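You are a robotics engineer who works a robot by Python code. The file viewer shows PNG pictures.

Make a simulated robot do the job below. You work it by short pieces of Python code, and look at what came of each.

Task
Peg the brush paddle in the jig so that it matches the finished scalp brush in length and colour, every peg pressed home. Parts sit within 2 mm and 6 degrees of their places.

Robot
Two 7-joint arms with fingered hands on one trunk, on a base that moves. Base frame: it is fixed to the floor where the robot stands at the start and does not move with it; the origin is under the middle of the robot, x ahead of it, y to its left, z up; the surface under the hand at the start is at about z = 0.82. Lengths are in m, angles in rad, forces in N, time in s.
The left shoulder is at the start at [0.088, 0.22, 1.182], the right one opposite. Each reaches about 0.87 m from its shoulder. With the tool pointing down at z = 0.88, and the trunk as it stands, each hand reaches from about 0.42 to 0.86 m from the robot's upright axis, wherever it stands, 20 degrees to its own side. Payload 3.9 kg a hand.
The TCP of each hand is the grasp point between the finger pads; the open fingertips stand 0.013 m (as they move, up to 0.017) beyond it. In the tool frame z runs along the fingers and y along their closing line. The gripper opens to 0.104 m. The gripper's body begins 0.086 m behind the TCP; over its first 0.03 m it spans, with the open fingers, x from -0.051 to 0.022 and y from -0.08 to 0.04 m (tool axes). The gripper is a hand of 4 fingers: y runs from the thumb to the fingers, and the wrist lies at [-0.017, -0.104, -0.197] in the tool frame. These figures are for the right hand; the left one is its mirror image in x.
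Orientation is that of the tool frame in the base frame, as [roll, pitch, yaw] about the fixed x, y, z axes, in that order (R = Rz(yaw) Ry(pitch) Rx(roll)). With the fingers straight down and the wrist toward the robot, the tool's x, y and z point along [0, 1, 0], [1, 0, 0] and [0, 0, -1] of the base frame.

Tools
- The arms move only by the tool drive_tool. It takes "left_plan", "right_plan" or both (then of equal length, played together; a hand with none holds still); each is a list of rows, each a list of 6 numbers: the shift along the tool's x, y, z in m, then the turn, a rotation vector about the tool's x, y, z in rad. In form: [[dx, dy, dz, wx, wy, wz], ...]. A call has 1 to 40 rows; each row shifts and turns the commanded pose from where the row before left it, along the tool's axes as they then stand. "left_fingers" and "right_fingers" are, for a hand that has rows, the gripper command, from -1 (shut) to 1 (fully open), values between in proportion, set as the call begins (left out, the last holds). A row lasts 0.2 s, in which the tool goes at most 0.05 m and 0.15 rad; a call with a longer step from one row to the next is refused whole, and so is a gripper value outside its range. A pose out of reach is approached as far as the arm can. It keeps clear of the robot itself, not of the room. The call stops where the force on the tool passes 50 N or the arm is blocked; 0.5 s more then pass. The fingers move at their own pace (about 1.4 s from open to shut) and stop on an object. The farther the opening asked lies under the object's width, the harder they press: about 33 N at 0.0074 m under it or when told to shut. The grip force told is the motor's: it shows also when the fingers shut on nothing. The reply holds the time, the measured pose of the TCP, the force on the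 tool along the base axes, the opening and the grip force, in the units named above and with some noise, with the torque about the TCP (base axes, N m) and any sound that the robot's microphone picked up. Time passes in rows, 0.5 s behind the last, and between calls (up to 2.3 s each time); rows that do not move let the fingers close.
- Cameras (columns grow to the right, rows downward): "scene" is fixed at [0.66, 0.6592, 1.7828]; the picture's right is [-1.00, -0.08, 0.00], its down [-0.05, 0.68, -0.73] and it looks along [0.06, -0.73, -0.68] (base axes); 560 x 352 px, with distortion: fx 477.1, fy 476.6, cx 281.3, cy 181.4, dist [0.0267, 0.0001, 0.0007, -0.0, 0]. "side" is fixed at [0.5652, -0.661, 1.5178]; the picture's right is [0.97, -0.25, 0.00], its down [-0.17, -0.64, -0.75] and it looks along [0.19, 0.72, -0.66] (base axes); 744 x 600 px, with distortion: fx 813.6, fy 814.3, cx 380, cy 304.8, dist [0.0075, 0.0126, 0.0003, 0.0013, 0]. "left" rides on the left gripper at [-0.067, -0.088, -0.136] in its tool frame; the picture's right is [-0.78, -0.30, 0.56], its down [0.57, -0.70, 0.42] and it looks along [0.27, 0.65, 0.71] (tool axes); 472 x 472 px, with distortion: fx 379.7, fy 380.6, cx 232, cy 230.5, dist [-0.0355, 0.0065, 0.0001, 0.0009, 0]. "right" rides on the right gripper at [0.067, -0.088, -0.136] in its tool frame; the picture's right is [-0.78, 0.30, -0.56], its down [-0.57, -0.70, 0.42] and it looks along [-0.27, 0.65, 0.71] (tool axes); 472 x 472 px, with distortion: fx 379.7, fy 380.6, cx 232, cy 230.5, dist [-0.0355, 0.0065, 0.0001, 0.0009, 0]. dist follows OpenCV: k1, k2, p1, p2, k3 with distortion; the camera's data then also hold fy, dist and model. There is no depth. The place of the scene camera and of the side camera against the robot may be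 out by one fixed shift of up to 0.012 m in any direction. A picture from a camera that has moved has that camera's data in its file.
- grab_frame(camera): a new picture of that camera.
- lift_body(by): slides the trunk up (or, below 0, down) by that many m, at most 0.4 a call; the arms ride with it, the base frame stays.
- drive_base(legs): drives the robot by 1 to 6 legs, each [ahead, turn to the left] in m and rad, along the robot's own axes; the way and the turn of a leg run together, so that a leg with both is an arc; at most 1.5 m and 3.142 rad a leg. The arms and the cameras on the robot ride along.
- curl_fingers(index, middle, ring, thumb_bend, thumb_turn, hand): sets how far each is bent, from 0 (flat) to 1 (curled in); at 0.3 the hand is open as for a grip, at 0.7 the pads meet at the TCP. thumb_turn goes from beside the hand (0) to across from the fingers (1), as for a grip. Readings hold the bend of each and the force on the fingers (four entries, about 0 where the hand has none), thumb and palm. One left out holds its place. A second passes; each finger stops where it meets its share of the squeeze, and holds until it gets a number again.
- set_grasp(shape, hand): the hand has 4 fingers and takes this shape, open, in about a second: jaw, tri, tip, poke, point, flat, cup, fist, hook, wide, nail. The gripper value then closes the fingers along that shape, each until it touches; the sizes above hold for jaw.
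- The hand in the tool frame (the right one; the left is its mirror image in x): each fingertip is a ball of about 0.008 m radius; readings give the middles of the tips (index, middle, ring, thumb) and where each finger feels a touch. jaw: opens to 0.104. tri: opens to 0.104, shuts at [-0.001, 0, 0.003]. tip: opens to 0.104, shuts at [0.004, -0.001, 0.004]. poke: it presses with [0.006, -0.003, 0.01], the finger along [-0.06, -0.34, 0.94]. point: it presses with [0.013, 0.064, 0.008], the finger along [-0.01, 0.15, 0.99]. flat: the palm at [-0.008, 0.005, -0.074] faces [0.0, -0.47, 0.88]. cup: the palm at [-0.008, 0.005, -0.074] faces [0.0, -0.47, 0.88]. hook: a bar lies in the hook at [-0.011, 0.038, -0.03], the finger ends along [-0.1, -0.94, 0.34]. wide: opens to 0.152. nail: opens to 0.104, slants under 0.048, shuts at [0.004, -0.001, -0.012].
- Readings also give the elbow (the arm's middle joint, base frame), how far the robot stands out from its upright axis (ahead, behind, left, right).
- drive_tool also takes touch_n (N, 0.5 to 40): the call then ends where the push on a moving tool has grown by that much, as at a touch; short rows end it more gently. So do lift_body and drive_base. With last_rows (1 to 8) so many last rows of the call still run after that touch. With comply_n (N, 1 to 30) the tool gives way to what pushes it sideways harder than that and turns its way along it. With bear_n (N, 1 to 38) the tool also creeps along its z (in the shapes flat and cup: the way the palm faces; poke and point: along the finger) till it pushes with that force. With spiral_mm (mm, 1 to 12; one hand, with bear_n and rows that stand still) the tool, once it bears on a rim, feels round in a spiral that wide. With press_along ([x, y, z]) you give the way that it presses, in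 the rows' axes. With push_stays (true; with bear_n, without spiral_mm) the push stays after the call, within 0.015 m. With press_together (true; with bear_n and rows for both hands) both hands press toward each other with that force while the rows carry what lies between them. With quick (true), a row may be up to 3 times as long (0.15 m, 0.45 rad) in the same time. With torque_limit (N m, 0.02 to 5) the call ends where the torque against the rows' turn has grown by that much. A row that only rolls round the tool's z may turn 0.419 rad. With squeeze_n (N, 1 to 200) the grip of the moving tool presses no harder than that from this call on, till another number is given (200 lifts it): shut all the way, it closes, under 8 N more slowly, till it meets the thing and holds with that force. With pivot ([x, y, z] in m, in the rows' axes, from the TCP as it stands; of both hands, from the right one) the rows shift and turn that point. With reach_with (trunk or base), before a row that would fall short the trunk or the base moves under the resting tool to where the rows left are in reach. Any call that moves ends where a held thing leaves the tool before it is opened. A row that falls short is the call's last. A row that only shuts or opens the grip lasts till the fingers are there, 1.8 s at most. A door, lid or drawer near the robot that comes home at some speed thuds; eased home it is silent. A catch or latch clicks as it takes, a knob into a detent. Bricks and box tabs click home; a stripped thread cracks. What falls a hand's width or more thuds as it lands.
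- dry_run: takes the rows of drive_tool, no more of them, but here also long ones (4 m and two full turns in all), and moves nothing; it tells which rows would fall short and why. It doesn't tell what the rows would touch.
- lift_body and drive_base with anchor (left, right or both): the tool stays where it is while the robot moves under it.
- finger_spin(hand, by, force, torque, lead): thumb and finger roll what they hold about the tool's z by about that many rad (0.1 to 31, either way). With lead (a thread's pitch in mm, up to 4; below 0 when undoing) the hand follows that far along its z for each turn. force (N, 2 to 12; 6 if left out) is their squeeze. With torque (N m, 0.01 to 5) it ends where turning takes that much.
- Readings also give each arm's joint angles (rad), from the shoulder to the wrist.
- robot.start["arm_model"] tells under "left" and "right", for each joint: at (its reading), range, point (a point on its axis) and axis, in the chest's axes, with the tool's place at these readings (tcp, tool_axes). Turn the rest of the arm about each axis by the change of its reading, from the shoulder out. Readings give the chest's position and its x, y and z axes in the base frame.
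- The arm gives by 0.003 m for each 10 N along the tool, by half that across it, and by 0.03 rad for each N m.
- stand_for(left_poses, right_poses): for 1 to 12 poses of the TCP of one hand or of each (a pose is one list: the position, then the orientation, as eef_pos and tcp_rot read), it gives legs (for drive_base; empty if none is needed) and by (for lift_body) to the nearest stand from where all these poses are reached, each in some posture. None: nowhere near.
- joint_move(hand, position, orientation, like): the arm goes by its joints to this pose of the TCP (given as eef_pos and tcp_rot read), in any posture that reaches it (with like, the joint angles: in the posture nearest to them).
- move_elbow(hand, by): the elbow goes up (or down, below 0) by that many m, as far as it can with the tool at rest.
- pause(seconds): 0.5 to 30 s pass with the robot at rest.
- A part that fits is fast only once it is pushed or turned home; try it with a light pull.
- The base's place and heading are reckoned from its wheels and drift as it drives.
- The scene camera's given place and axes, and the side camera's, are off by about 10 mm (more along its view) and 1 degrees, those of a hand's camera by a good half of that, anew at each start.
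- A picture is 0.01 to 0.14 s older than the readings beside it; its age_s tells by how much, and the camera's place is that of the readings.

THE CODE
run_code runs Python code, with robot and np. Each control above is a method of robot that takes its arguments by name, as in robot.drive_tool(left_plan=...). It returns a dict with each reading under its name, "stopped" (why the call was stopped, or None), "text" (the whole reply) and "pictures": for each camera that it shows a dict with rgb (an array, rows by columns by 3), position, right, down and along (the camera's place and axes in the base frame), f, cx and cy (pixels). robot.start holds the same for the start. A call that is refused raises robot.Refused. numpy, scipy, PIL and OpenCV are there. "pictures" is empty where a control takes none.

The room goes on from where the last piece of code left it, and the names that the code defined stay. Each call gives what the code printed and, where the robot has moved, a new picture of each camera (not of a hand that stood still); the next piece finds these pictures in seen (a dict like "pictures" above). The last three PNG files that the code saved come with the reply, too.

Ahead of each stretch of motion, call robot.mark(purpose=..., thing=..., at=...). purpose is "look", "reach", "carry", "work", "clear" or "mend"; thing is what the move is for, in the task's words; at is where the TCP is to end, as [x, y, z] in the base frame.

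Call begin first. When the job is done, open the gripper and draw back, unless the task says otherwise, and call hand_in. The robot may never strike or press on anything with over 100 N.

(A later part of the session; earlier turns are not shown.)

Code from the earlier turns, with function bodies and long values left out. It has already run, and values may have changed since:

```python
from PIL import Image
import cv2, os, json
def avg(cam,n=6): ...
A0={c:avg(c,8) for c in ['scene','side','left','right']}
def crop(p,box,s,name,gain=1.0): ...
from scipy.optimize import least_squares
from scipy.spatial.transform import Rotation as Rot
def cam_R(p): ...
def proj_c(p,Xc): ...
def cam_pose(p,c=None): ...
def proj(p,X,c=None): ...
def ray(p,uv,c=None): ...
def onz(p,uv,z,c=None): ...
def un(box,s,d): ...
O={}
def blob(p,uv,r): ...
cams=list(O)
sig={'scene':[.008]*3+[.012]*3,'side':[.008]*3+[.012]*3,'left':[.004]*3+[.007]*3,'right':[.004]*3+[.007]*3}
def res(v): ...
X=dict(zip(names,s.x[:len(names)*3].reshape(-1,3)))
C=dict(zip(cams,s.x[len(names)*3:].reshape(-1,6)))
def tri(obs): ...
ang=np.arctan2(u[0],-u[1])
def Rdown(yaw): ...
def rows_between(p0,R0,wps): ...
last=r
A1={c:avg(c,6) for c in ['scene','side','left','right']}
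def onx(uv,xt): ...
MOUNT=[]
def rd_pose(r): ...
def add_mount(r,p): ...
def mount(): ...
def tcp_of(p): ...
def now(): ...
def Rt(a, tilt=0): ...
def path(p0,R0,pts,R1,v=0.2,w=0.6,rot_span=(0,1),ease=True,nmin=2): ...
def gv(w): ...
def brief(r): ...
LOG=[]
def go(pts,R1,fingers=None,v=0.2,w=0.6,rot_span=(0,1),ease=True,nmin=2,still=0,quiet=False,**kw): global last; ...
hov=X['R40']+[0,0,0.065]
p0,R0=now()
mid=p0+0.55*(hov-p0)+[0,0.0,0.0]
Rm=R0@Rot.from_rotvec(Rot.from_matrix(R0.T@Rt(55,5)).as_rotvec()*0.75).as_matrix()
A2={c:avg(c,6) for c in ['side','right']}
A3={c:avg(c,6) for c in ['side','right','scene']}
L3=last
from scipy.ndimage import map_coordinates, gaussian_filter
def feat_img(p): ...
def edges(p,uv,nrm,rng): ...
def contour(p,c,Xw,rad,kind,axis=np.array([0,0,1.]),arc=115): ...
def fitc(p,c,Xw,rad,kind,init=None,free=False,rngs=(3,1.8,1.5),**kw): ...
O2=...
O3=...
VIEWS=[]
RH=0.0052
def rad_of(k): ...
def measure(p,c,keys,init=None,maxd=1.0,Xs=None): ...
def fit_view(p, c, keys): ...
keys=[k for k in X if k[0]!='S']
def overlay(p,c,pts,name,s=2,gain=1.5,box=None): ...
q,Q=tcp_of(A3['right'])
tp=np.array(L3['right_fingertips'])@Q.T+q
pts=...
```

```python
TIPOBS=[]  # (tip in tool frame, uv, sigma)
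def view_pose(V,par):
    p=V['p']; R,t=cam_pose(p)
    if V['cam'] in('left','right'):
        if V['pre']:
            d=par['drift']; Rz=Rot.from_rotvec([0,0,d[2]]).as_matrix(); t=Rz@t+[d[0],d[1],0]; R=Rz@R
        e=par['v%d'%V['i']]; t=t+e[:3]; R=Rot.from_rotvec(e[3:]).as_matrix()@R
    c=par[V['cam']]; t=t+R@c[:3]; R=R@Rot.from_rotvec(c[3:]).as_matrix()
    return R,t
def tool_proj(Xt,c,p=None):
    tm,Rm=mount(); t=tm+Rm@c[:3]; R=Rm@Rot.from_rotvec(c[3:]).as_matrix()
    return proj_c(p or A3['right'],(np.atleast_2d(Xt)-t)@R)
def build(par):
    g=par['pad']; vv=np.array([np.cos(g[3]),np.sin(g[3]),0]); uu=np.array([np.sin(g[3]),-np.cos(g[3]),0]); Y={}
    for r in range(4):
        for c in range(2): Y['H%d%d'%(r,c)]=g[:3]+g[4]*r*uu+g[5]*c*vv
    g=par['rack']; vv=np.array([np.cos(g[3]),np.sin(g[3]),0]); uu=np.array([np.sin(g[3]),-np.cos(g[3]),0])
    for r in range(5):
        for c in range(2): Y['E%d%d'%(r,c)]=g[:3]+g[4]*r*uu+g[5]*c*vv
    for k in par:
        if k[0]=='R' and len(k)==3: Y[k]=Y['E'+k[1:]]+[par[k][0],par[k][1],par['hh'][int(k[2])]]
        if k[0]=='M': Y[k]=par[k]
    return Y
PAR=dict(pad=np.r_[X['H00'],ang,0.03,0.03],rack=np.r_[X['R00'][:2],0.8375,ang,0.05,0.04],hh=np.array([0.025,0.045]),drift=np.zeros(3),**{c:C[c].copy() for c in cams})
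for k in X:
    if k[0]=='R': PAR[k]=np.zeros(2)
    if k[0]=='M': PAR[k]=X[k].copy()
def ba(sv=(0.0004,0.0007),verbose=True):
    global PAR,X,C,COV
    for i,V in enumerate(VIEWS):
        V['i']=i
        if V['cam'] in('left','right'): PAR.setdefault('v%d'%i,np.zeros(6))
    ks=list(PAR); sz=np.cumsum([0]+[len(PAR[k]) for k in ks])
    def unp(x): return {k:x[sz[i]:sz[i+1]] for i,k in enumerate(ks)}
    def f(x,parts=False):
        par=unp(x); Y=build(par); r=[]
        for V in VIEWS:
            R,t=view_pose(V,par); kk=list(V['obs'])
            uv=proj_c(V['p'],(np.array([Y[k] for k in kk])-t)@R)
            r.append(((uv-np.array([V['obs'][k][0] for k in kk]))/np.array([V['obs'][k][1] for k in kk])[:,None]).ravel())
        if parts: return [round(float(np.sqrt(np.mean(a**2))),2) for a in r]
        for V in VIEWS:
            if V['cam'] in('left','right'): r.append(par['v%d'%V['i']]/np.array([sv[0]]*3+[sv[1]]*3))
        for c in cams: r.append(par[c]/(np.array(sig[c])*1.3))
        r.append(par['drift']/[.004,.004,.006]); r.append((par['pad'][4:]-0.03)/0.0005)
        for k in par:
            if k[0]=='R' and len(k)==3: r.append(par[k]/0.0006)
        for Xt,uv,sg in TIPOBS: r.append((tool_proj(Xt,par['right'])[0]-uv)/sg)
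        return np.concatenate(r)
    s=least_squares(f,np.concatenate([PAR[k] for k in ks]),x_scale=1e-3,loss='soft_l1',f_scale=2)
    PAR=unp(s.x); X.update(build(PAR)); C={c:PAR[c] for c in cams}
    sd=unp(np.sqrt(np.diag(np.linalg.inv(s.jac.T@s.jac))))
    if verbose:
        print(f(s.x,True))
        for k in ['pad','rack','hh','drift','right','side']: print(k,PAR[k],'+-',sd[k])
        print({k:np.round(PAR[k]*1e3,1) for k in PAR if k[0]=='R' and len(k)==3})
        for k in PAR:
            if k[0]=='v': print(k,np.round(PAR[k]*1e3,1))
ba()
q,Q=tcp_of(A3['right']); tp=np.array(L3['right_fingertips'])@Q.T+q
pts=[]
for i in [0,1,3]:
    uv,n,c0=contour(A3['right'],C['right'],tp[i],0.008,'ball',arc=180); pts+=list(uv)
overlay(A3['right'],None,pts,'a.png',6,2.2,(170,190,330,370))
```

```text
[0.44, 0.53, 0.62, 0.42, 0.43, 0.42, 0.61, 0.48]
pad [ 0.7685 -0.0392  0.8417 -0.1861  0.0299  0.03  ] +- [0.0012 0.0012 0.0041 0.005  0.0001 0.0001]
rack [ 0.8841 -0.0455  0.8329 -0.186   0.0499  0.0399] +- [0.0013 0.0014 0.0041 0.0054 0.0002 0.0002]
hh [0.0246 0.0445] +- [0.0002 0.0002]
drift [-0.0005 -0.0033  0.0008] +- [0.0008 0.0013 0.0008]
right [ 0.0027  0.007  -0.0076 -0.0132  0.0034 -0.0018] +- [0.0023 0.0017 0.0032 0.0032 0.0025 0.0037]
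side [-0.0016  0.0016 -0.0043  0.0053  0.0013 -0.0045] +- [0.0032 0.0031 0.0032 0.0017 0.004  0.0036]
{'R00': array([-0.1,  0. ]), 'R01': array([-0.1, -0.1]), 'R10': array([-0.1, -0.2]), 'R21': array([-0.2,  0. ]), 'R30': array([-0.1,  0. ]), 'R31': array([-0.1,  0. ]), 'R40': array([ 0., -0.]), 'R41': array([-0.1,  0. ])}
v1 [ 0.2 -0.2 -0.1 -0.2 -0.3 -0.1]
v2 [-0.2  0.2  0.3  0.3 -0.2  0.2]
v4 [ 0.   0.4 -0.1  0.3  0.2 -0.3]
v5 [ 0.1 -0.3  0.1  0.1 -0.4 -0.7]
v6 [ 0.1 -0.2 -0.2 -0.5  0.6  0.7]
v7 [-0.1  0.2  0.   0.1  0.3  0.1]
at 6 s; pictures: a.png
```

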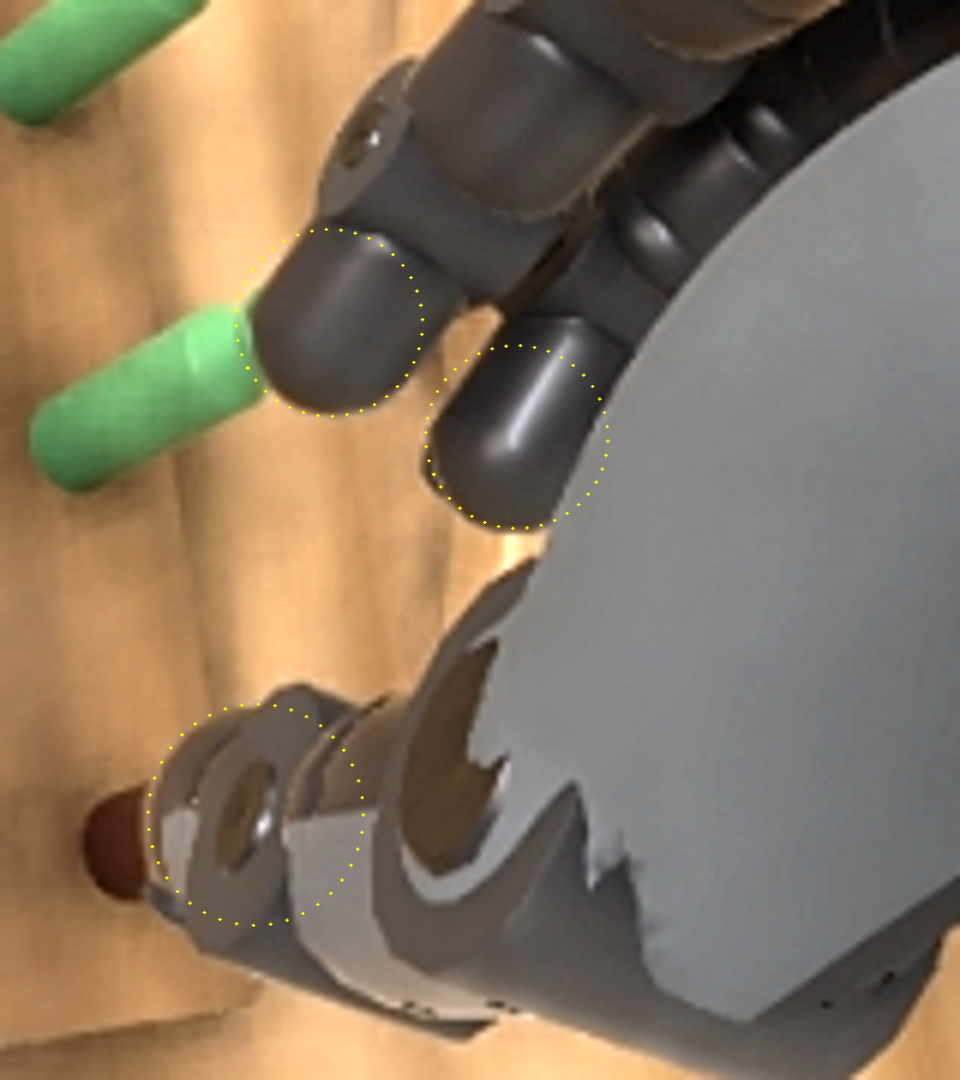

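```python
def fit_tip(p,tip,a0,a1,rad=0.0076):
    tm,Rm=mount(); c=C['right']; t=tm+Rm@c[:3]; R=Rm@Rot.from_rotvec(c[3:]).as_matrix()
    Xc=(np.array(tip)-t)@R; D=np.linalg.norm(Xc); d=Xc/D
    e1=np.array([1,0,0])-d*d[0]; e1/=np.linalg.norm(e1); e2=np.cross(d,e1)
    a=np.radians(np.linspace(a0,a1,30)); uv=proj_c(p,Xc+rad*(np.cos(a)[:,None]*e1+np.sin(a)[:,None]*e2)); c0=proj_c(p,Xc)[0]
    n=uv-c0; rp=np.linalg.norm(n,axis=1).mean(); n/=np.linalg.norm(n,axis=1)[:,None]; sh=np.zeros(2); dr=0
    for rng in (4,2,1.5):
        e,g,ok=edges(p,uv+sh+n*dr,n,rng); Am=np.c_[n,np.ones(len(n))]; w=ok*1.
        for it in range(6):
            x=np.linalg.lstsq(np.r_[Am*w[:,None],[[0,0,.6]]],np.r_[e*w,-.6*dr],rcond=None)[0]; rr=e-Am@x; w=ok/np.sqrt(1+(rr/0.25)**2)
        sh+=x[:2]; dr+=x[2]
    print(np.round(sh,2),round(rad*(1+dr/rp)*1e3,2),round(np.median(abs(rr)),2))
    return c0+sh,uv+sh+n*dr
T1=np.array([[0.0113,0.059,0.0029],[-0.0101,0.0599,0.0044],[0,0,0],[-0.0007,-0.0598,0.001]])
ims=[]; TIPOBS.clear()
for p,T,spec in [(A1['right'],T1,[(0,70,220),(1,40,200),(3,170,260)]),(A3['right'],np.array(L3['right_fingertips']),[(0,30,170),(1,70,200)])]:
    pts=[]
    for i,a0,a1 in spec:
        c0,uv=fit_tip(p,T[i],a0,a1); pts+=list(uv); TIPOBS.append((T[i],c0,0.5 if i<3 else 0.8))
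    ims.append(pts)
overlay(A1['right'],None,ims[0],'a.png',4,2.2,(140,150,330,460))
overlay(A3['right'],None,ims[1],'b.png',6,2.2,(170,190,330,370))
ba()
```

```text
[-2.19 -0.46] 7.34 0.09
[1.3  0.89] 7.63 0.1
[ 2.47 -6.19] 7.59 0.78
[1.38 0.86] 7.47 0.11
[-0.35  1.65] 7.59 0.14
[0.45, 0.54, 0.63, 0.41, 0.42, 0.4, 0.61, 0.48]
pad [ 0.7664 -0.0392  0.8442 -0.1881  0.0299  0.03  ] +- [0.001  0.0008 0.0012 0.0034 0.0001 0.0001]
rack [ 0.8819 -0.0459  0.8355 -0.1878  0.0498  0.0398] +- [0.0011 0.0008 0.0013 0.0039 0.0002 0.0002]
hh [0.0245 0.0445] +- [0.0002 0.0002]
drift [-0.0004 -0.0033  0.0006] +- [0.0008 0.0011 0.0008]
right [ 0.002   0.0062 -0.0112 -0.0155  0.0053 -0.0014] +- [0.0003 0.0006 0.0011 0.0024 0.0017 0.0026]
side [-0.0047 -0.0004 -0.0056  0.0047  0.0025 -0.0031] +- [0.0021 0.0017 0.0018 0.0017 0.0027 0.0027]
{'R00': array([-0.1,  0. ]), 'R01': array([-0.2, -0. ]), 'R10': array([-0.1, -0.1]), 'R21': array([-0.2,  0.1]), 'R30': array([-0.1,  0. ]), 'R31': array([-0.1,  0. ]), 'R40': array([ 0. , -0.1]), 'R41': array([-0.1,  0. ])}
v1 [ 0.2 -0.1 -0.1  0.  -0.3  0. ]
v2 [-0.2  0.   0.2  0.2 -0.3  0.2]
v4 [ 0.1  0.6 -0.2  0.4  0.3 -0.3]
v5 [ 0.2 -0.   0.1  0.3 -0.4 -0.5]
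v6 [-0.1 -0.6 -0.2 -1.   0.7  0.5]
v7 [-0.2  0.1  0.1 -0.1  0.3 -0. ]
at 6 s; pictures: a.png, b.png
```

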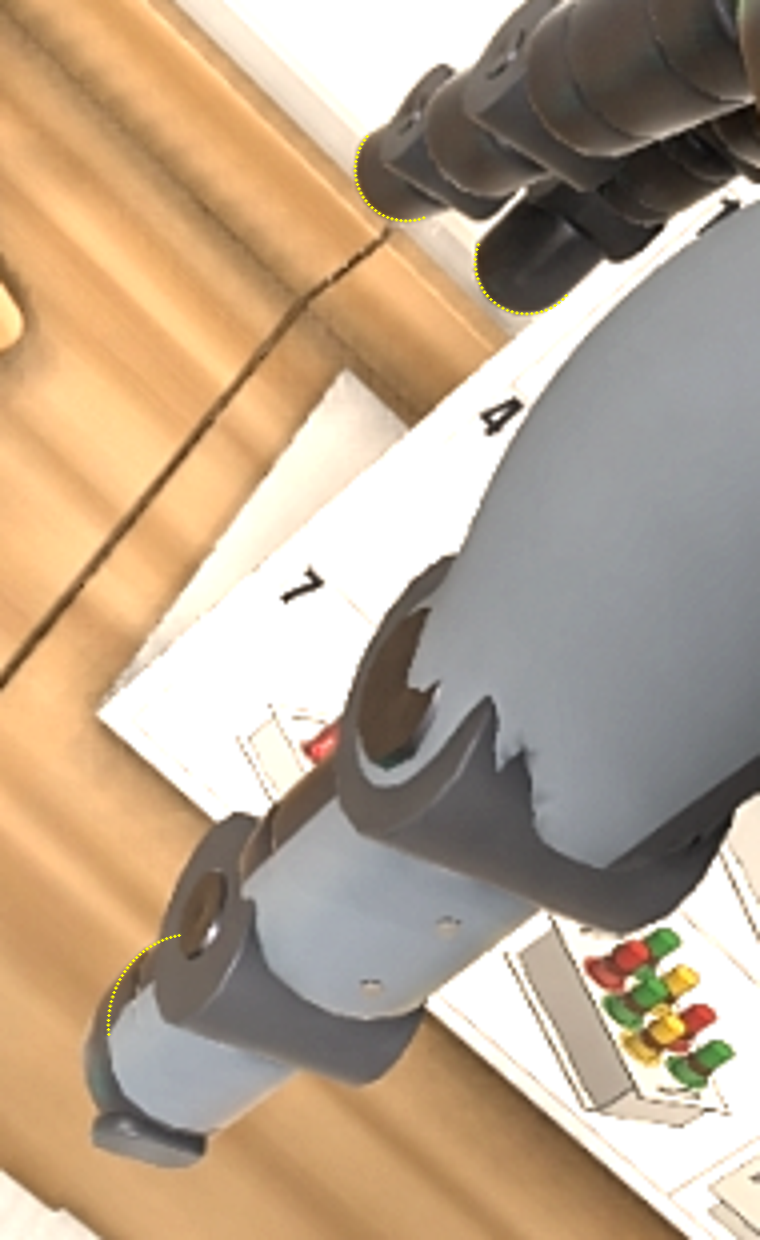

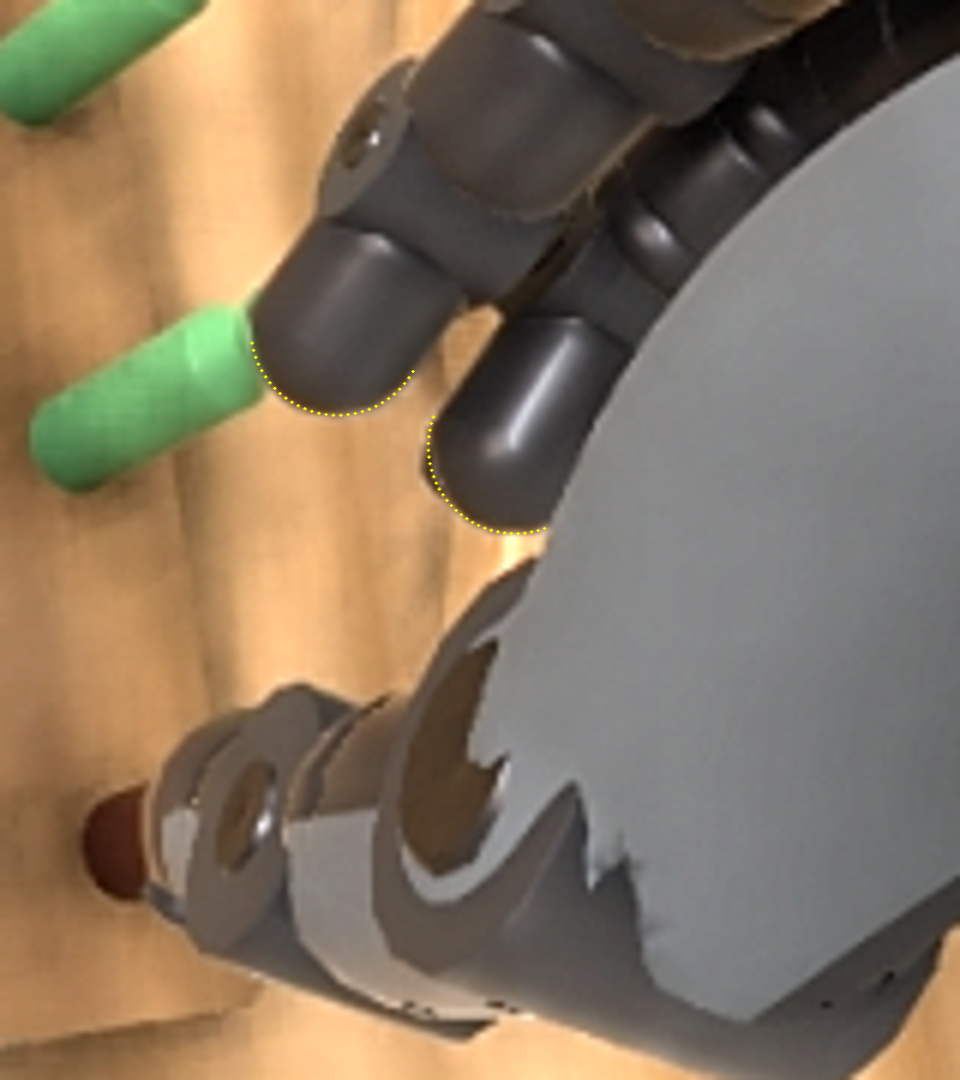

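```python
del TIPOBS[2]
ba()
for Xt,uv,sg in TIPOBS: print(tool_proj(Xt,C['right'])[0]-uv)
def circ(c,ax,r,n=40):
    ax=np.array(ax,float); e1=np.cross(ax,[1,0,0]); e1/=np.linalg.norm(e1); e2=np.cross(ax,e1); a=np.linspace(0,2*np.pi,n,endpoint=False)
    return np.array(c)+r*(np.cos(a)[:,None]*e1+np.sin(a)[:,None]*e2)
p=A3['right']; R,t=view_pose(VIEWS[5],PAR); pts=[]
for k,h in [('E40',.018),('E30',.018),('E21',.038)]:
    for z in [0,h]: pts+=list(proj_c(p,(circ(X[k]+[0,0,z],[0,0,1],0.0062)-t)@R))
pts+=list(tool_proj(circ(T1[3],[0,0,1],0.0075),C['right']))
overlay(p,None,pts,'a.png',7,1.8,(110,160,230,360))
crop(A3['side'],(500,400,620,530),8,'b.png',2)
```

```text
[0.44, 0.53, 0.62, 0.42, 0.43, 0.44, 0.61, 0.48]
pad [ 0.7692 -0.0387  0.8408 -0.185   0.0299  0.03  ] +- [0.001  0.0008 0.0014 0.0042 0.0001 0.0001]
rack [ 0.8849 -0.0449  0.832  -0.1849  0.0499  0.0399] +- [0.0011 0.0009 0.0014 0.0046 0.0002 0.0002]
hh [0.0246 0.0445] +- [0.0002 0.0002]
drift [-0.0005 -0.0034  0.0008] +- [0.0008 0.0011 0.0009]
right [ 0.0028  0.0067 -0.0062 -0.0125  0.0021 -0.0024] +- [0.0005 0.0006 0.0013 0.0029 0.0019 0.003 ]
side [ 0.      0.0019 -0.0033  0.0054  0.0001 -0.005 ] +- [0.0026 0.0018 0.0019 0.0017 0.0032 0.0032]
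{'R00': array([-0.1,  0. ]), 'R01': array([-0.1, -0.1]), 'R10': array([-0.1, -0.2]), 'R21': array([-0.2,  0. ]), 'R30': array([-0.1, -0. ]), 'R31': array([-0.1, -0. ]), 'R40': array([ 0.1, -0.1]), 'R41': array([-0.1,  0. ])}
v1 [ 0.2 -0.2 -0.  -0.2 -0.3 -0.1]
v2 [-0.2  0.2  0.3  0.3 -0.2  0.3]
v4 [ 0.   0.3 -0.1  0.2  0.1 -0.3]
v5 [ 0.1 -0.5  0.1  0.1 -0.5 -0.8]
v6 [ 0.1 -0.1 -0.3 -0.3  0.7  0.9]
v7 [-0.1  0.2 -0.   0.2  0.3  0.1]
[2.5066 0.9607]
[-0.8214 -0.2413]
[-1.2501  0.0341]
[ 0.6964 -0.6161]
at 6 s; pictures: a.png, b.png
```

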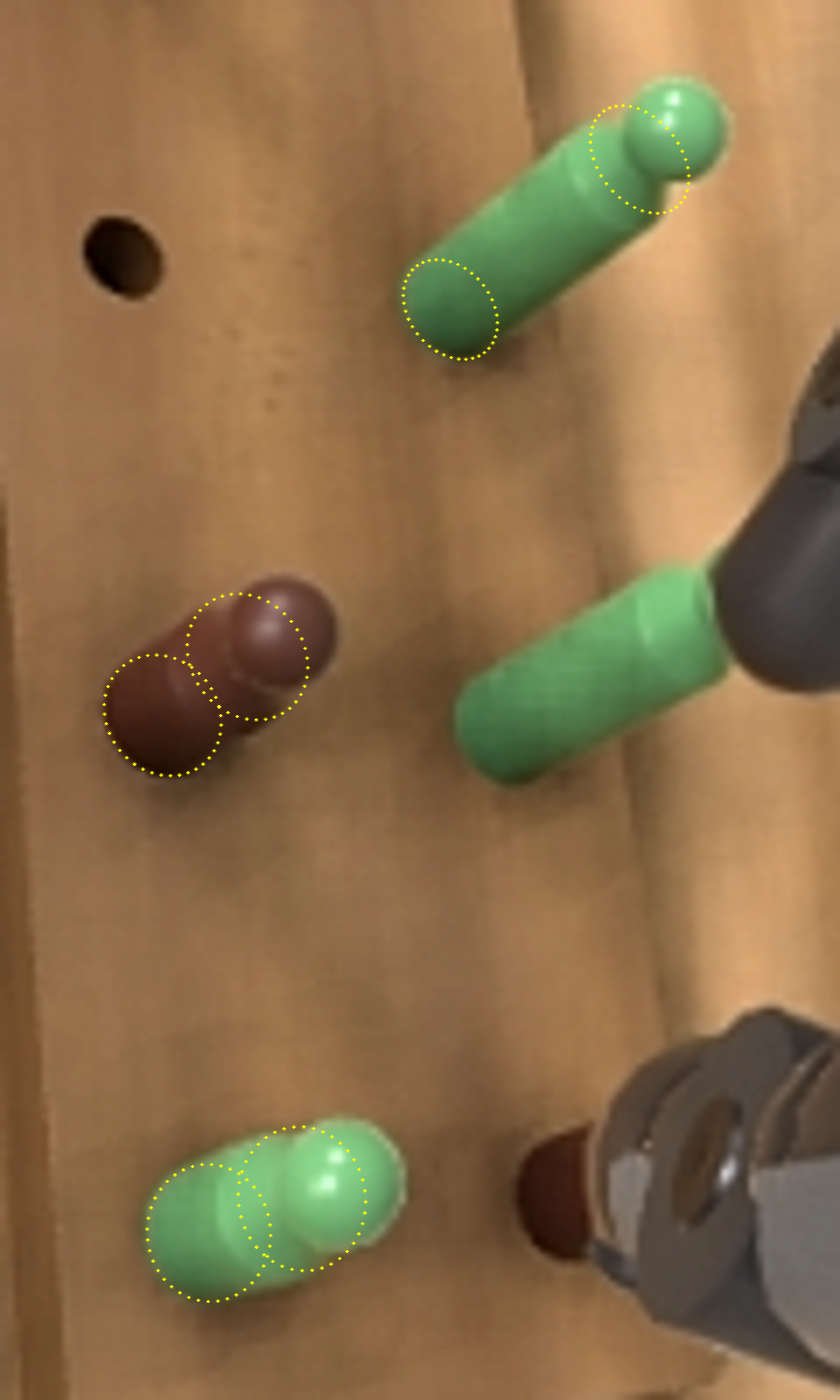

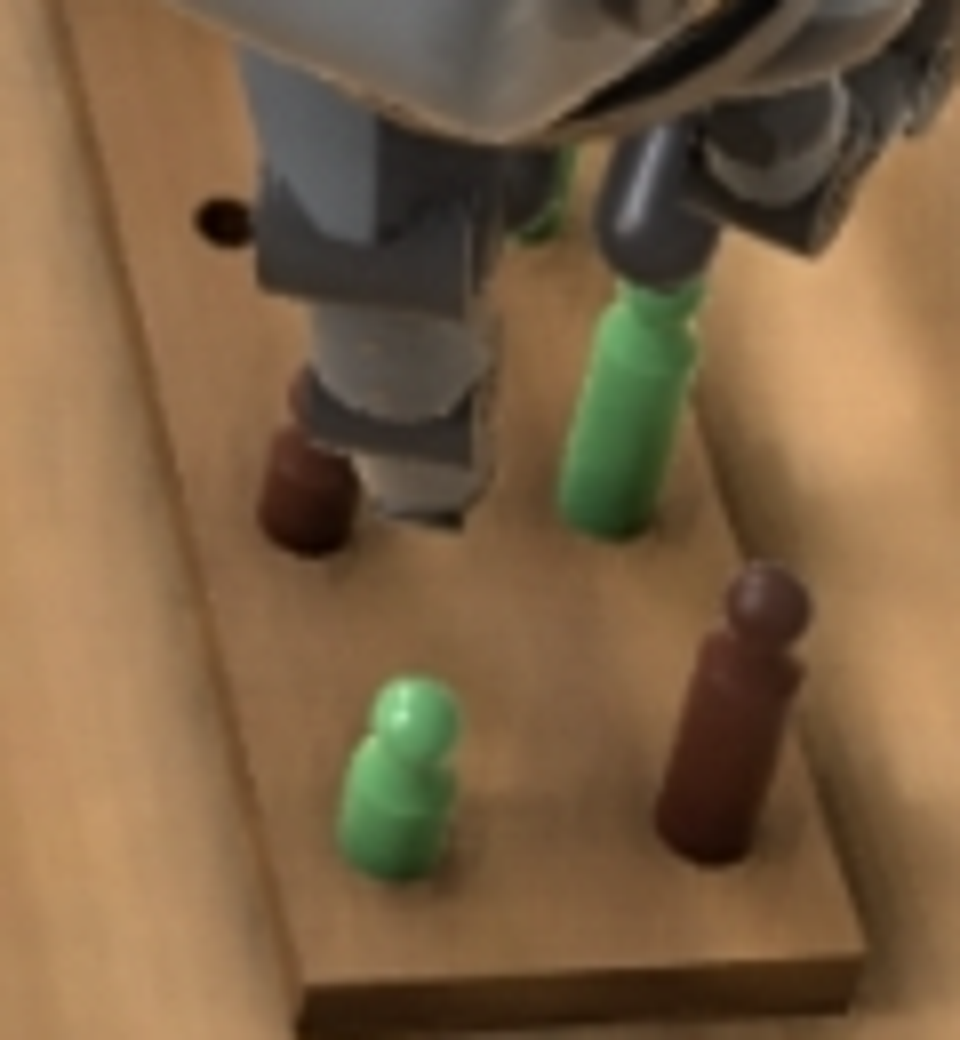

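```python
def fit_ball_world(p,c,Xw,a0,a1,rad=0.0076,init=None):
    R,t=cam_pose(p,c); Xc=(Xw-t)@R; d=Xc/np.linalg.norm(Xc)
    e1=np.array([1,0,0])-d*d[0]; e1/=np.linalg.norm(e1); e2=np.cross(d,e1)
    a=np.radians(np.linspace(a0,a1,30)); uv=proj_c(p,Xc+rad*(np.cos(a)[:,None]*e1+np.sin(a)[:,None]*e2)); c0=proj_c(p,Xc)[0]
    n=uv-c0; rp=np.linalg.norm(n,axis=1).mean(); n/=np.linalg.norm(n,axis=1)[:,None]; sh=np.zeros(2) if init is None else np.array(init)-c0; dr=0
    for rng in (2,1.5,1.2):
        e,g,ok=edges(p,uv+sh+n*dr,n,rng); Am=np.c_[n,np.ones(len(n))]; w=ok*1.
        for it in range(6):
            x=np.linalg.lstsq(np.r_[Am*w[:,None],[[0,0,1.5]]],np.r_[e*w,-1.5*dr],rcond=None)[0]; rr=e-Am@x; w=ok/np.sqrt(1+(rr/0.25)**2)
        sh+=x[:2]; dr+=x[2]
    print(np.round(sh,2),round(rad*(1+dr/rp)*1e3,2),round(np.median(abs(rr)),2))
    return c0+sh,uv+sh+n*dr
SIDETIP=[]
q,Q=tcp_of(A3['right']); T3=np.array(L3['right_fingertips'])
c0,uv=fit_ball_world(A3['side'],C['side'],Q@T3[1]+q,10,190,init=un((500,400),8,{'a':(657,228)})['a']); SIDETIP.append((5,T3[1],c0))
overlay(A3['side'],None,uv,'a.png',8,2,(540,400,620,470))
q,Q=tcp_of(A1['right']); T1[2]=[-0.03,-0.0068,-0.049]; pts=[]
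for i,a0,a1,ini in [(1,60,190,(1035,640)),(2,200,330,(668,545)),(3,0,110,(172,728))]:
    c0,uv=fit_ball_world(A1['side'],C['side'],Q@T1[i]+q,a0,a1,init=un((380,180),5,{'a':ini})['a']); SIDETIP.append((6,T1[i],c0)); pts+=list(uv)
overlay(A1['side'],None,pts,'b.png',5,2,(380,240,640,360))
def tool_pt(uv,xt):
    tm,Rm=mount(); c=C['right']; t=tm+Rm@c[:3]; R=Rm@Rot.from_rotvec(c[3:]).as_matrix(); p=A3['right']
    n=cv2.undistortPoints(np.array([[uv]],float),np.array([[p['f'],0,p['cx']],[0,p['fy'],p['cy']],[0,0,1]]),np.array(p['dist']))[0,0]
    d=R@np.r_[n,1]; return t+d*(xt-t[0])/d[0]
print(tool_pt((259.5,181),0.0205),tool_pt((230.5,213),0.0185),tool_pt((211,326),0.0105),tool_pt((245,318),0.013))
```

```text
[1.83 1.61] 7.27 0.16
[2.25 2.27] 7.54 0.11
[ 2.52 10.83] 7.59 0.1
[2.56 4.14] 7.58 0.11
[ 0.0205  0.03   -0.0352] [ 0.0185  0.0268 -0.011 ] [ 0.0105 -0.0336 -0.0192] [ 0.013  -0.0397 -0.0471]
at 6 s; pictures: a.png, b.png
```

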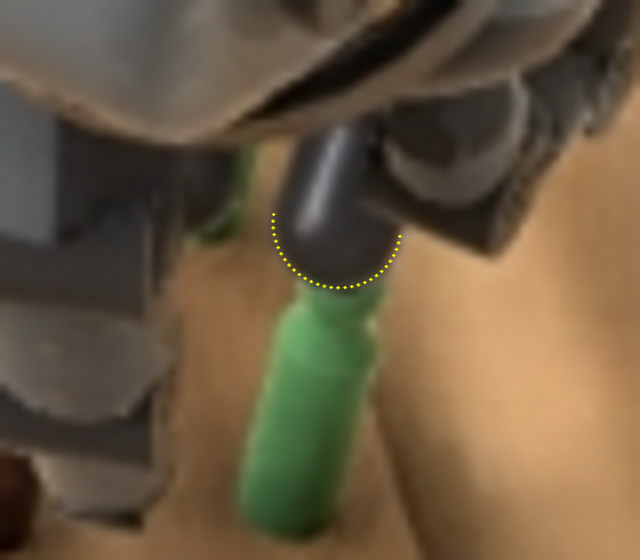

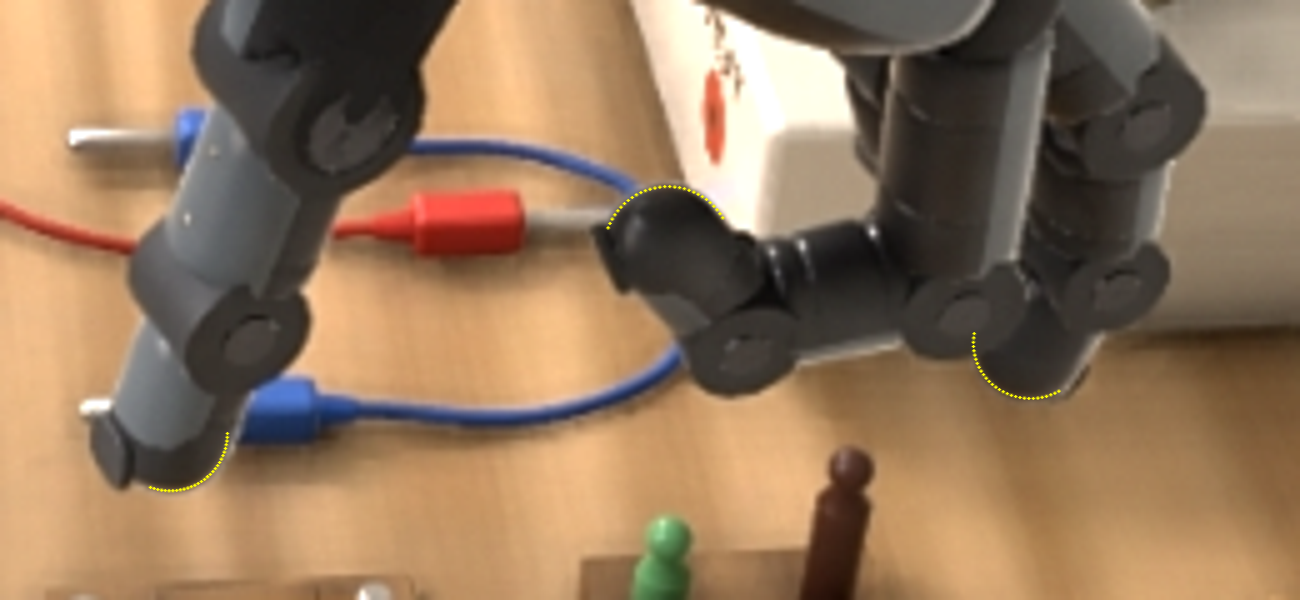

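```python
del SIDETIP[2]
def ba(sv=(0.0004,0.0007),verbose=True):
    global PAR,X,C
    for i,V in enumerate(VIEWS):
        V['i']=i
        if V['cam'] in('left','right'): PAR.setdefault('v%d'%i,np.zeros(6))
    ks=list(PAR); sz=np.cumsum([0]+[len(PAR[k]) for k in ks])
    def unp(x): return {k:x[sz[i]:sz[i+1]] for i,k in enumerate(ks)}
    ST=[(i,(lambda qQ:qQ[1]@T+qQ[0])(tcp_of(VIEWS[i]['p'])),uv) for i,T,uv in SIDETIP]
    def f(x,parts=False):
        par=unp(x); Y=build(par); r=[]
        for V in VIEWS:
            R,t=view_pose(V,par); kk=list(V['obs'])
            uv=proj_c(V['p'],(np.array([Y[k] for k in kk])-t)@R)
            r.append(((uv-np.array([V['obs'][k][0] for k in kk]))/np.array([V['obs'][k][1] for k in kk])[:,None]).ravel())
        for Xt,uv,sg in TIPOBS: r.append((tool_proj(Xt,par['right'])[0]-uv)/1.0)
        for i,W,uv in ST: r.append((proj(A0['side'],W+par['v%d'%i][:3],par['side'])[0]-uv)/0.6)
        if parts: return [round(float(np.sqrt(np.mean(a**2))),2) for a in r]
        for V in VIEWS:
            if V['cam'] in('left','right'): r.append(par['v%d'%V['i']]/np.array([sv[0]]*3+[sv[1]]*3))
        for c in cams: r.append(par[c]/(np.array(sig[c])*1.3))
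        r.append(par['drift']/[.004,.004,.006]); r.append((par['pad'][4:]-0.03)/0.0003)
        for k in par:
            if k[0]=='R' and len(k)==3: r.append(par[k]/0.0003)
        return np.concatenate(r)
    s=least_squares(f,np.concatenate([PAR[k] for k in ks]),x_scale=1e-3,loss='soft_l1',f_scale=2)
    PAR=unp(s.x); X.update(build(PAR)); C={c:PAR[c] for c in cams}
    sd=unp(np.sqrt(np.diag(np.linalg.inv(s.jac.T@s.jac))))
    if verbose:
        print(f(s.x,True))
        for k in ['pad','rack','hh','right']: print(k,PAR[k],'+-',sd[k])
        print([list(np.round(PAR[k][:3]*1e3,1).tolist()) for k in PAR if k[0]=='v'])
ba(); ang=PAR['pad'][3]
def hand_caps(w):  # mm, w = opening in mm
    d=(w-27.4)/2; caps=[]
    def chain(P,rs):
        for i in range(len(P)-1):
            for f in np.linspace(0,1,8): caps.append(np.r_[np.array(P[i])*(1-f)+np.array(P[i+1])*f,rs[i]])
    chain([(9,21.7+d,4.7),(10,28+d*.8,-11),(11.5,33+d*.55,-36),(12,28,-80)],[7.7,8.7,9.5])
    chain([(-10.6,22.4+d,3.2),(-10.8,32+d*.8,-12),(-11,42+d*.55,-39),(-11,33,-85)],[7.7,8.7,9.5])
    chain([(-29,-7,-54),(-31,-3,-41),(-33,24,-41),(-34,32,-85)],[7.7,8.7,9.5])
    chain([(0,-22-d,3.3),(0,-33-d*.7,-20),(0,-39-d*.45,-48)],[8.5,10.5])
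    return np.array(caps)
def peg_pts(h):
    return np.array([[0,0,z,6.5] for z in np.arange(2,h-10,2)]+[[0,0,h,5.3]])
def clearance(a,tilt,w,hT,nb):
    R=Rt(a,tilt); H=hand_caps(w); P=(H[:,:3]-[-1,0.5,0])@R.T+[0,0,hT]
    vv=np.array([np.cos(ang),np.sin(ang),0]); uu=np.array([np.sin(ang),-np.cos(ang),0]); out=[]
    for du,dv,h in nb:
        G=peg_pts(h); G[:,:3]+=du*uu+dv*vv
        out.append((np.linalg.norm(P[:,None]-G[None,:,:3],axis=2)-H[:,3][:,None]-G[:,3][None]).min())
    return np.round(out,1)
for tilt in [0,3,5]:
  for a in [45,55,65,75,85,95,105,120]:
    print(tilt,a,clearance(a,tilt,23,14,[(0,40,44.5),(-50,0,24.5),(-50,40,44.5),(50,0,24.5),(50,40,44.5)]))
print('paddle')
for a in [30,37,45,52,60]: print(a,clearance(a,3,20,14,[(0,-30,24.5),(30,0,24.5),(30,-30,24.5),(30,30,24.5)]),clearance(a,0,20,32,[(0,-30,44.5),(30,0,24.5),(30,30,24.5),(-30,0,24.5),(-30,30,24.5)]))
```

```text
[0.43, 0.53, 0.62, 0.42, 0.44, 0.41, 0.6, 0.47, 1.85, 0.99, 0.87, 0.6, 0.64, 0.56, 0.68]
pad [ 0.7684 -0.0388  0.8432 -0.1898  0.0299  0.0299] +- [0.0009 0.0007 0.0009 0.0035 0.0001 0.0001]
rack [ 0.8838 -0.0456  0.8342 -0.1895  0.0498  0.0398] +- [0.0009 0.0008 0.0009 0.0036 0.0001 0.0001]
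hh [0.0245 0.0444] +- [0.0002 0.0002]
right [ 0.0025  0.0058 -0.0084 -0.0161  0.0039  0.0009] +- [0.0004 0.0006 0.0008 0.0023 0.0017 0.0026]
[[0.2, -0.2, -0.0], [-0.2, 0.2, 0.2], [0.1, 0.5, -0.1], [0.1, -0.4, 0.2], [-0.0, -0.3, -0.4], [-0.2, 0.2, -0.0]]
0 45 [-2.7 12.  15.3 21.9 21.4]
0 55 [-4.3  9.  11.  16.6 22.2]
0 65 [-2.4  7.6  9.3 11.7 24.5]
0 75 [-1.   8.2 10.8  7.7 28. ]
0 85 [ 0.  10.  15.1  5.1 30.3]
0 95 [ 0.4  6.1 13.1  4.7 25. ]
0 105 [ 1.2  4.1 11.7  6.6 19.8]
0 120 [ 6.1  6.1 14.8 12.4 14.3]
3 45 [-1.7 11.2 14.4 22.9 24. ]
3 55 [-2.3  8.4 10.8 17.6 24.6]
3 65 [ 0.   7.2 10.  12.6 26.5]
3 75 [ 1.6  8.1 12.3  8.3 29.5]
3 85 [ 2.6  9.6 17.   5.4 31.4]
3 95 [ 3.   6.  14.8  4.5 26.1]
3 105 [ 3.6  4.5 14.   6.  21.2]
3 120 [ 7.5  6.9 17.4 11.5 15. ]
5 45 [-0.8 10.7 13.8 23.6 25.7]
5 55 [-0.9  7.8 10.7 18.2 26.2]
5 65 [ 1.7  6.8 10.5 13.1 27.9]
5 75 [ 3.3  8.  13.3  8.7 30.6]
5 85 [ 4.4  9.4 18.2  5.6 32.1]
5 95 [ 4.7  6.  16.   4.4 26.8]
5 105 [ 5.2  4.7 15.6  5.6 21.8]
5 120 [ 8.6  7.3 19.2 10.9 15.5]
paddle
30 [-0.3 12.1  3.2 17.9] [-0.5 13.8 19.5  3.4  9.6]
37 [ 2.3  9.8  0.8 20.3] [ 2.2 11.5 21.9  1.2 10.9]
45 [ 5.2  7.2 -0.8 21.1] [ 5.2  8.9 24.8 -0.9 11.5]
52 [ 7.7  4.7 -0.8 21.1] [ 7.7  6.7 27.3 -2.2  9.7]
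60 [10.4  1.9  0.6 21.4] [10.3  4.2 29.1 -2.8  8.3]
at 6 s; pictures: none, as the robot has not moved
```

```python
GP=np.array([-0.0008,0.0018,0.004])   # peg axis point between the pads, tool frame
def tcp_for(W,R,g=None): return np.array(W)-R@(GP if g is None else g)
Rp=Rt(80,4)
W=X['E40']+[0,0,0.0105]
tg=tcp_for(W,Rp); print(tg)
robot.mark(purpose="reach",thing="short green peg in the rack",at=[float(a) for a in tg])
go([tg+[0,0,0.033]],Rp,fingers=gv(0.024),v=0.1,w=0.7,still=1)
def snap(n=4,keys=None,add=True,maxd=1.5):
    p=avg('right',n)
    ob,sh=fit_view(p,C['right'],keys or PRESENT)
    print('shift px',np.round(sh,2),list(ob))
    if add and len(ob)>=2: VIEWS.append(dict(p=p,cam='right',pre=False,obs=ob))
    return p
PRESENT=[k for k in X if k[0] in 'HRM']+['E11','E20']
p4=snap(); ba()
overlay(p4,None,[v[0] for v in VIEWS[-1]['obs'].values()],'a.png')
print(tcp_for(X['E40']+[0,0,0.0105],Rp))
```

```text
[ 0.8447 -0.2426  0.8487]
stopped None | t 7.8
   eef_pos [0.8458, -0.2426, 0.8802]
   tcp_rot [3.139, 0.073, 2.775]
   force [0.5, 0.6, 0.2]
   wrist_torque [-0.01, 0.01, 0.01]
   width 0.0242
   finger_force 0.0
   finger forces [0.1, 0.1, 0.0, 0.0, 0.0, 0.1]
   fingertips [[0.0091, 0.0204, 0.0042], [-0.0108, 0.0197, 0.003], [-0.0303, -0.0069, -0.0531], [-0.0004, -0.0214, 0.0034]]
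   ["right joints allow a turn about the tool's z of: [2.618, -1.396]"]
   at [ 0.8454 -0.2419  0.8809] err mm [ 0.7  0.6 -0.8] rot err deg [-0.2  -0.2   0.19]
shift px [-0.16 -0.39] ['H01', 'H10', 'H11', 'H20', 'H21', 'H30', 'H31', 'R00', 'R01', 'R10', 'R30', 'E11', 'E20']
[0.44, 0.55, 0.62, 0.43, 0.45, 0.48, 0.58, 0.47, 0.53, 1.88, 0.97, 0.8, 0.67, 0.63, 0.63, 0.61]
pad [ 0.7683 -0.0387  0.8431 -0.1898  0.0299  0.0299] +- [0.0008 0.0006 0.0007 0.0033 0.0001 0.0001]
rack [ 0.8838 -0.0455  0.834  -0.1899  0.0498  0.0398] +- [0.0008 0.0006 0.0008 0.0034 0.0001 0.0001]
hh [0.0245 0.0445] +- [0.0001 0.0002]
right [ 0.0025  0.0061 -0.0085 -0.0157  0.0036  0.001 ] +- [0.0004 0.0005 0.0007 0.0021 0.0015 0.0024]
[[0.2, -0.2, -0.0], [-0.2, 0.2, 0.2], [0.1, 0.6, -0.1], [0.1, -0.1, 0.1], [-0.1, -0.3, -0.3], [-0.2, 0.2, -0.0], [0.0, -0.3, 0.1]]
[ 0.8445 -0.2425  0.8485]
at 8 s; pictures: scene, right, side, a.png
```

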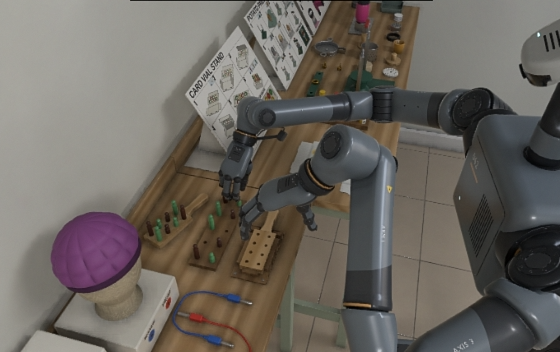

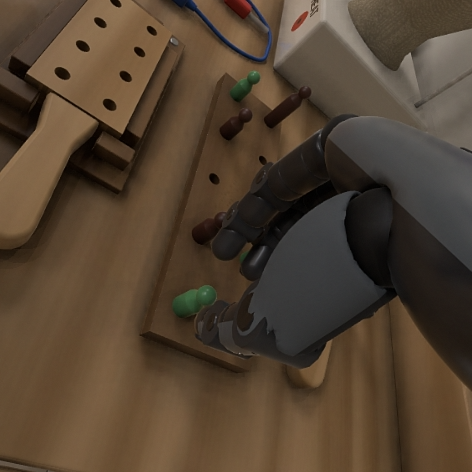

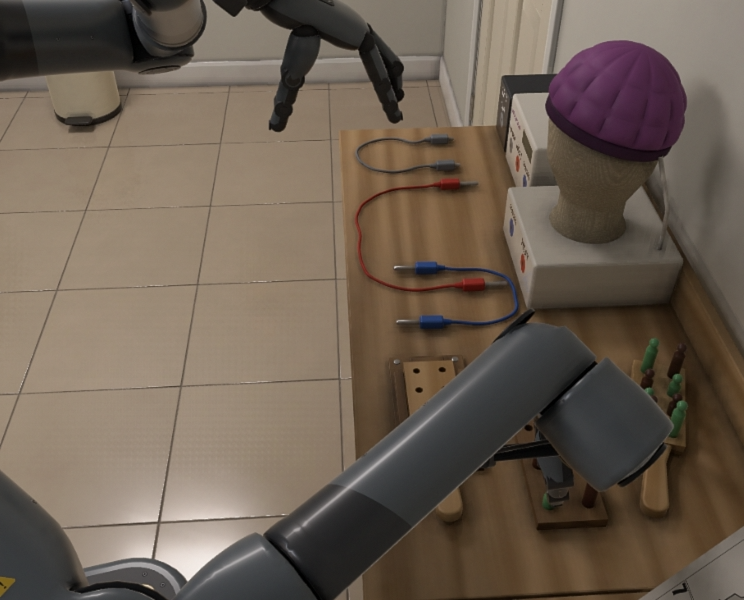

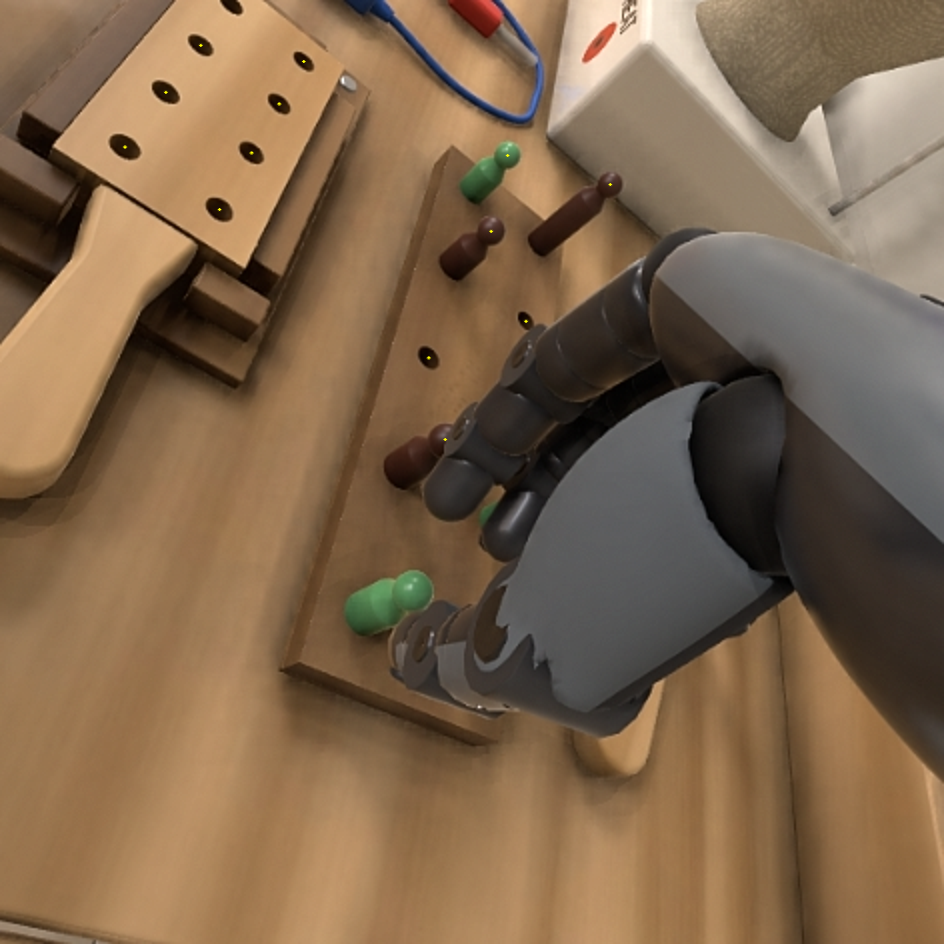

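```python
tg=tcp_for(X['E40']+[0,0,0.0105],Rp)
go([tg],Rp,v=0.05,still=1,touch_n=3)
p5=avg('right',4)
crop(p5,(150,180,330,360),6,'a.png',2)
```

```text
stopped None | t 9.6
   eef_pos [0.8434, -0.2418, 0.8484]
   tcp_rot [-3.14, 0.064, 2.771]
   force [-0.4, 0.6, -1.0]
   wrist_torque [-0.01, -0.03, 0.02]
   width 0.0242
   finger_force 0.0
   finger forces [0.0, 0.1, 0.0, 0.1, 0.0, 0.1]
   fingertips [[0.0091, 0.0204, 0.0042], [-0.0108, 0.0197, 0.003], [-0.0303, -0.0069, -0.0531], [-0.0004, -0.0214, 0.0034]]
   ["right joints allow a turn about the tool's z of: [2.793, -1.222]"]
   at [ 0.8439 -0.2427  0.8485] err mm [-0.6 -0.2  0. ] rot err deg [0.16 0.38 0.27]
at 10 s; pictures: scene, right, side, a.png
```

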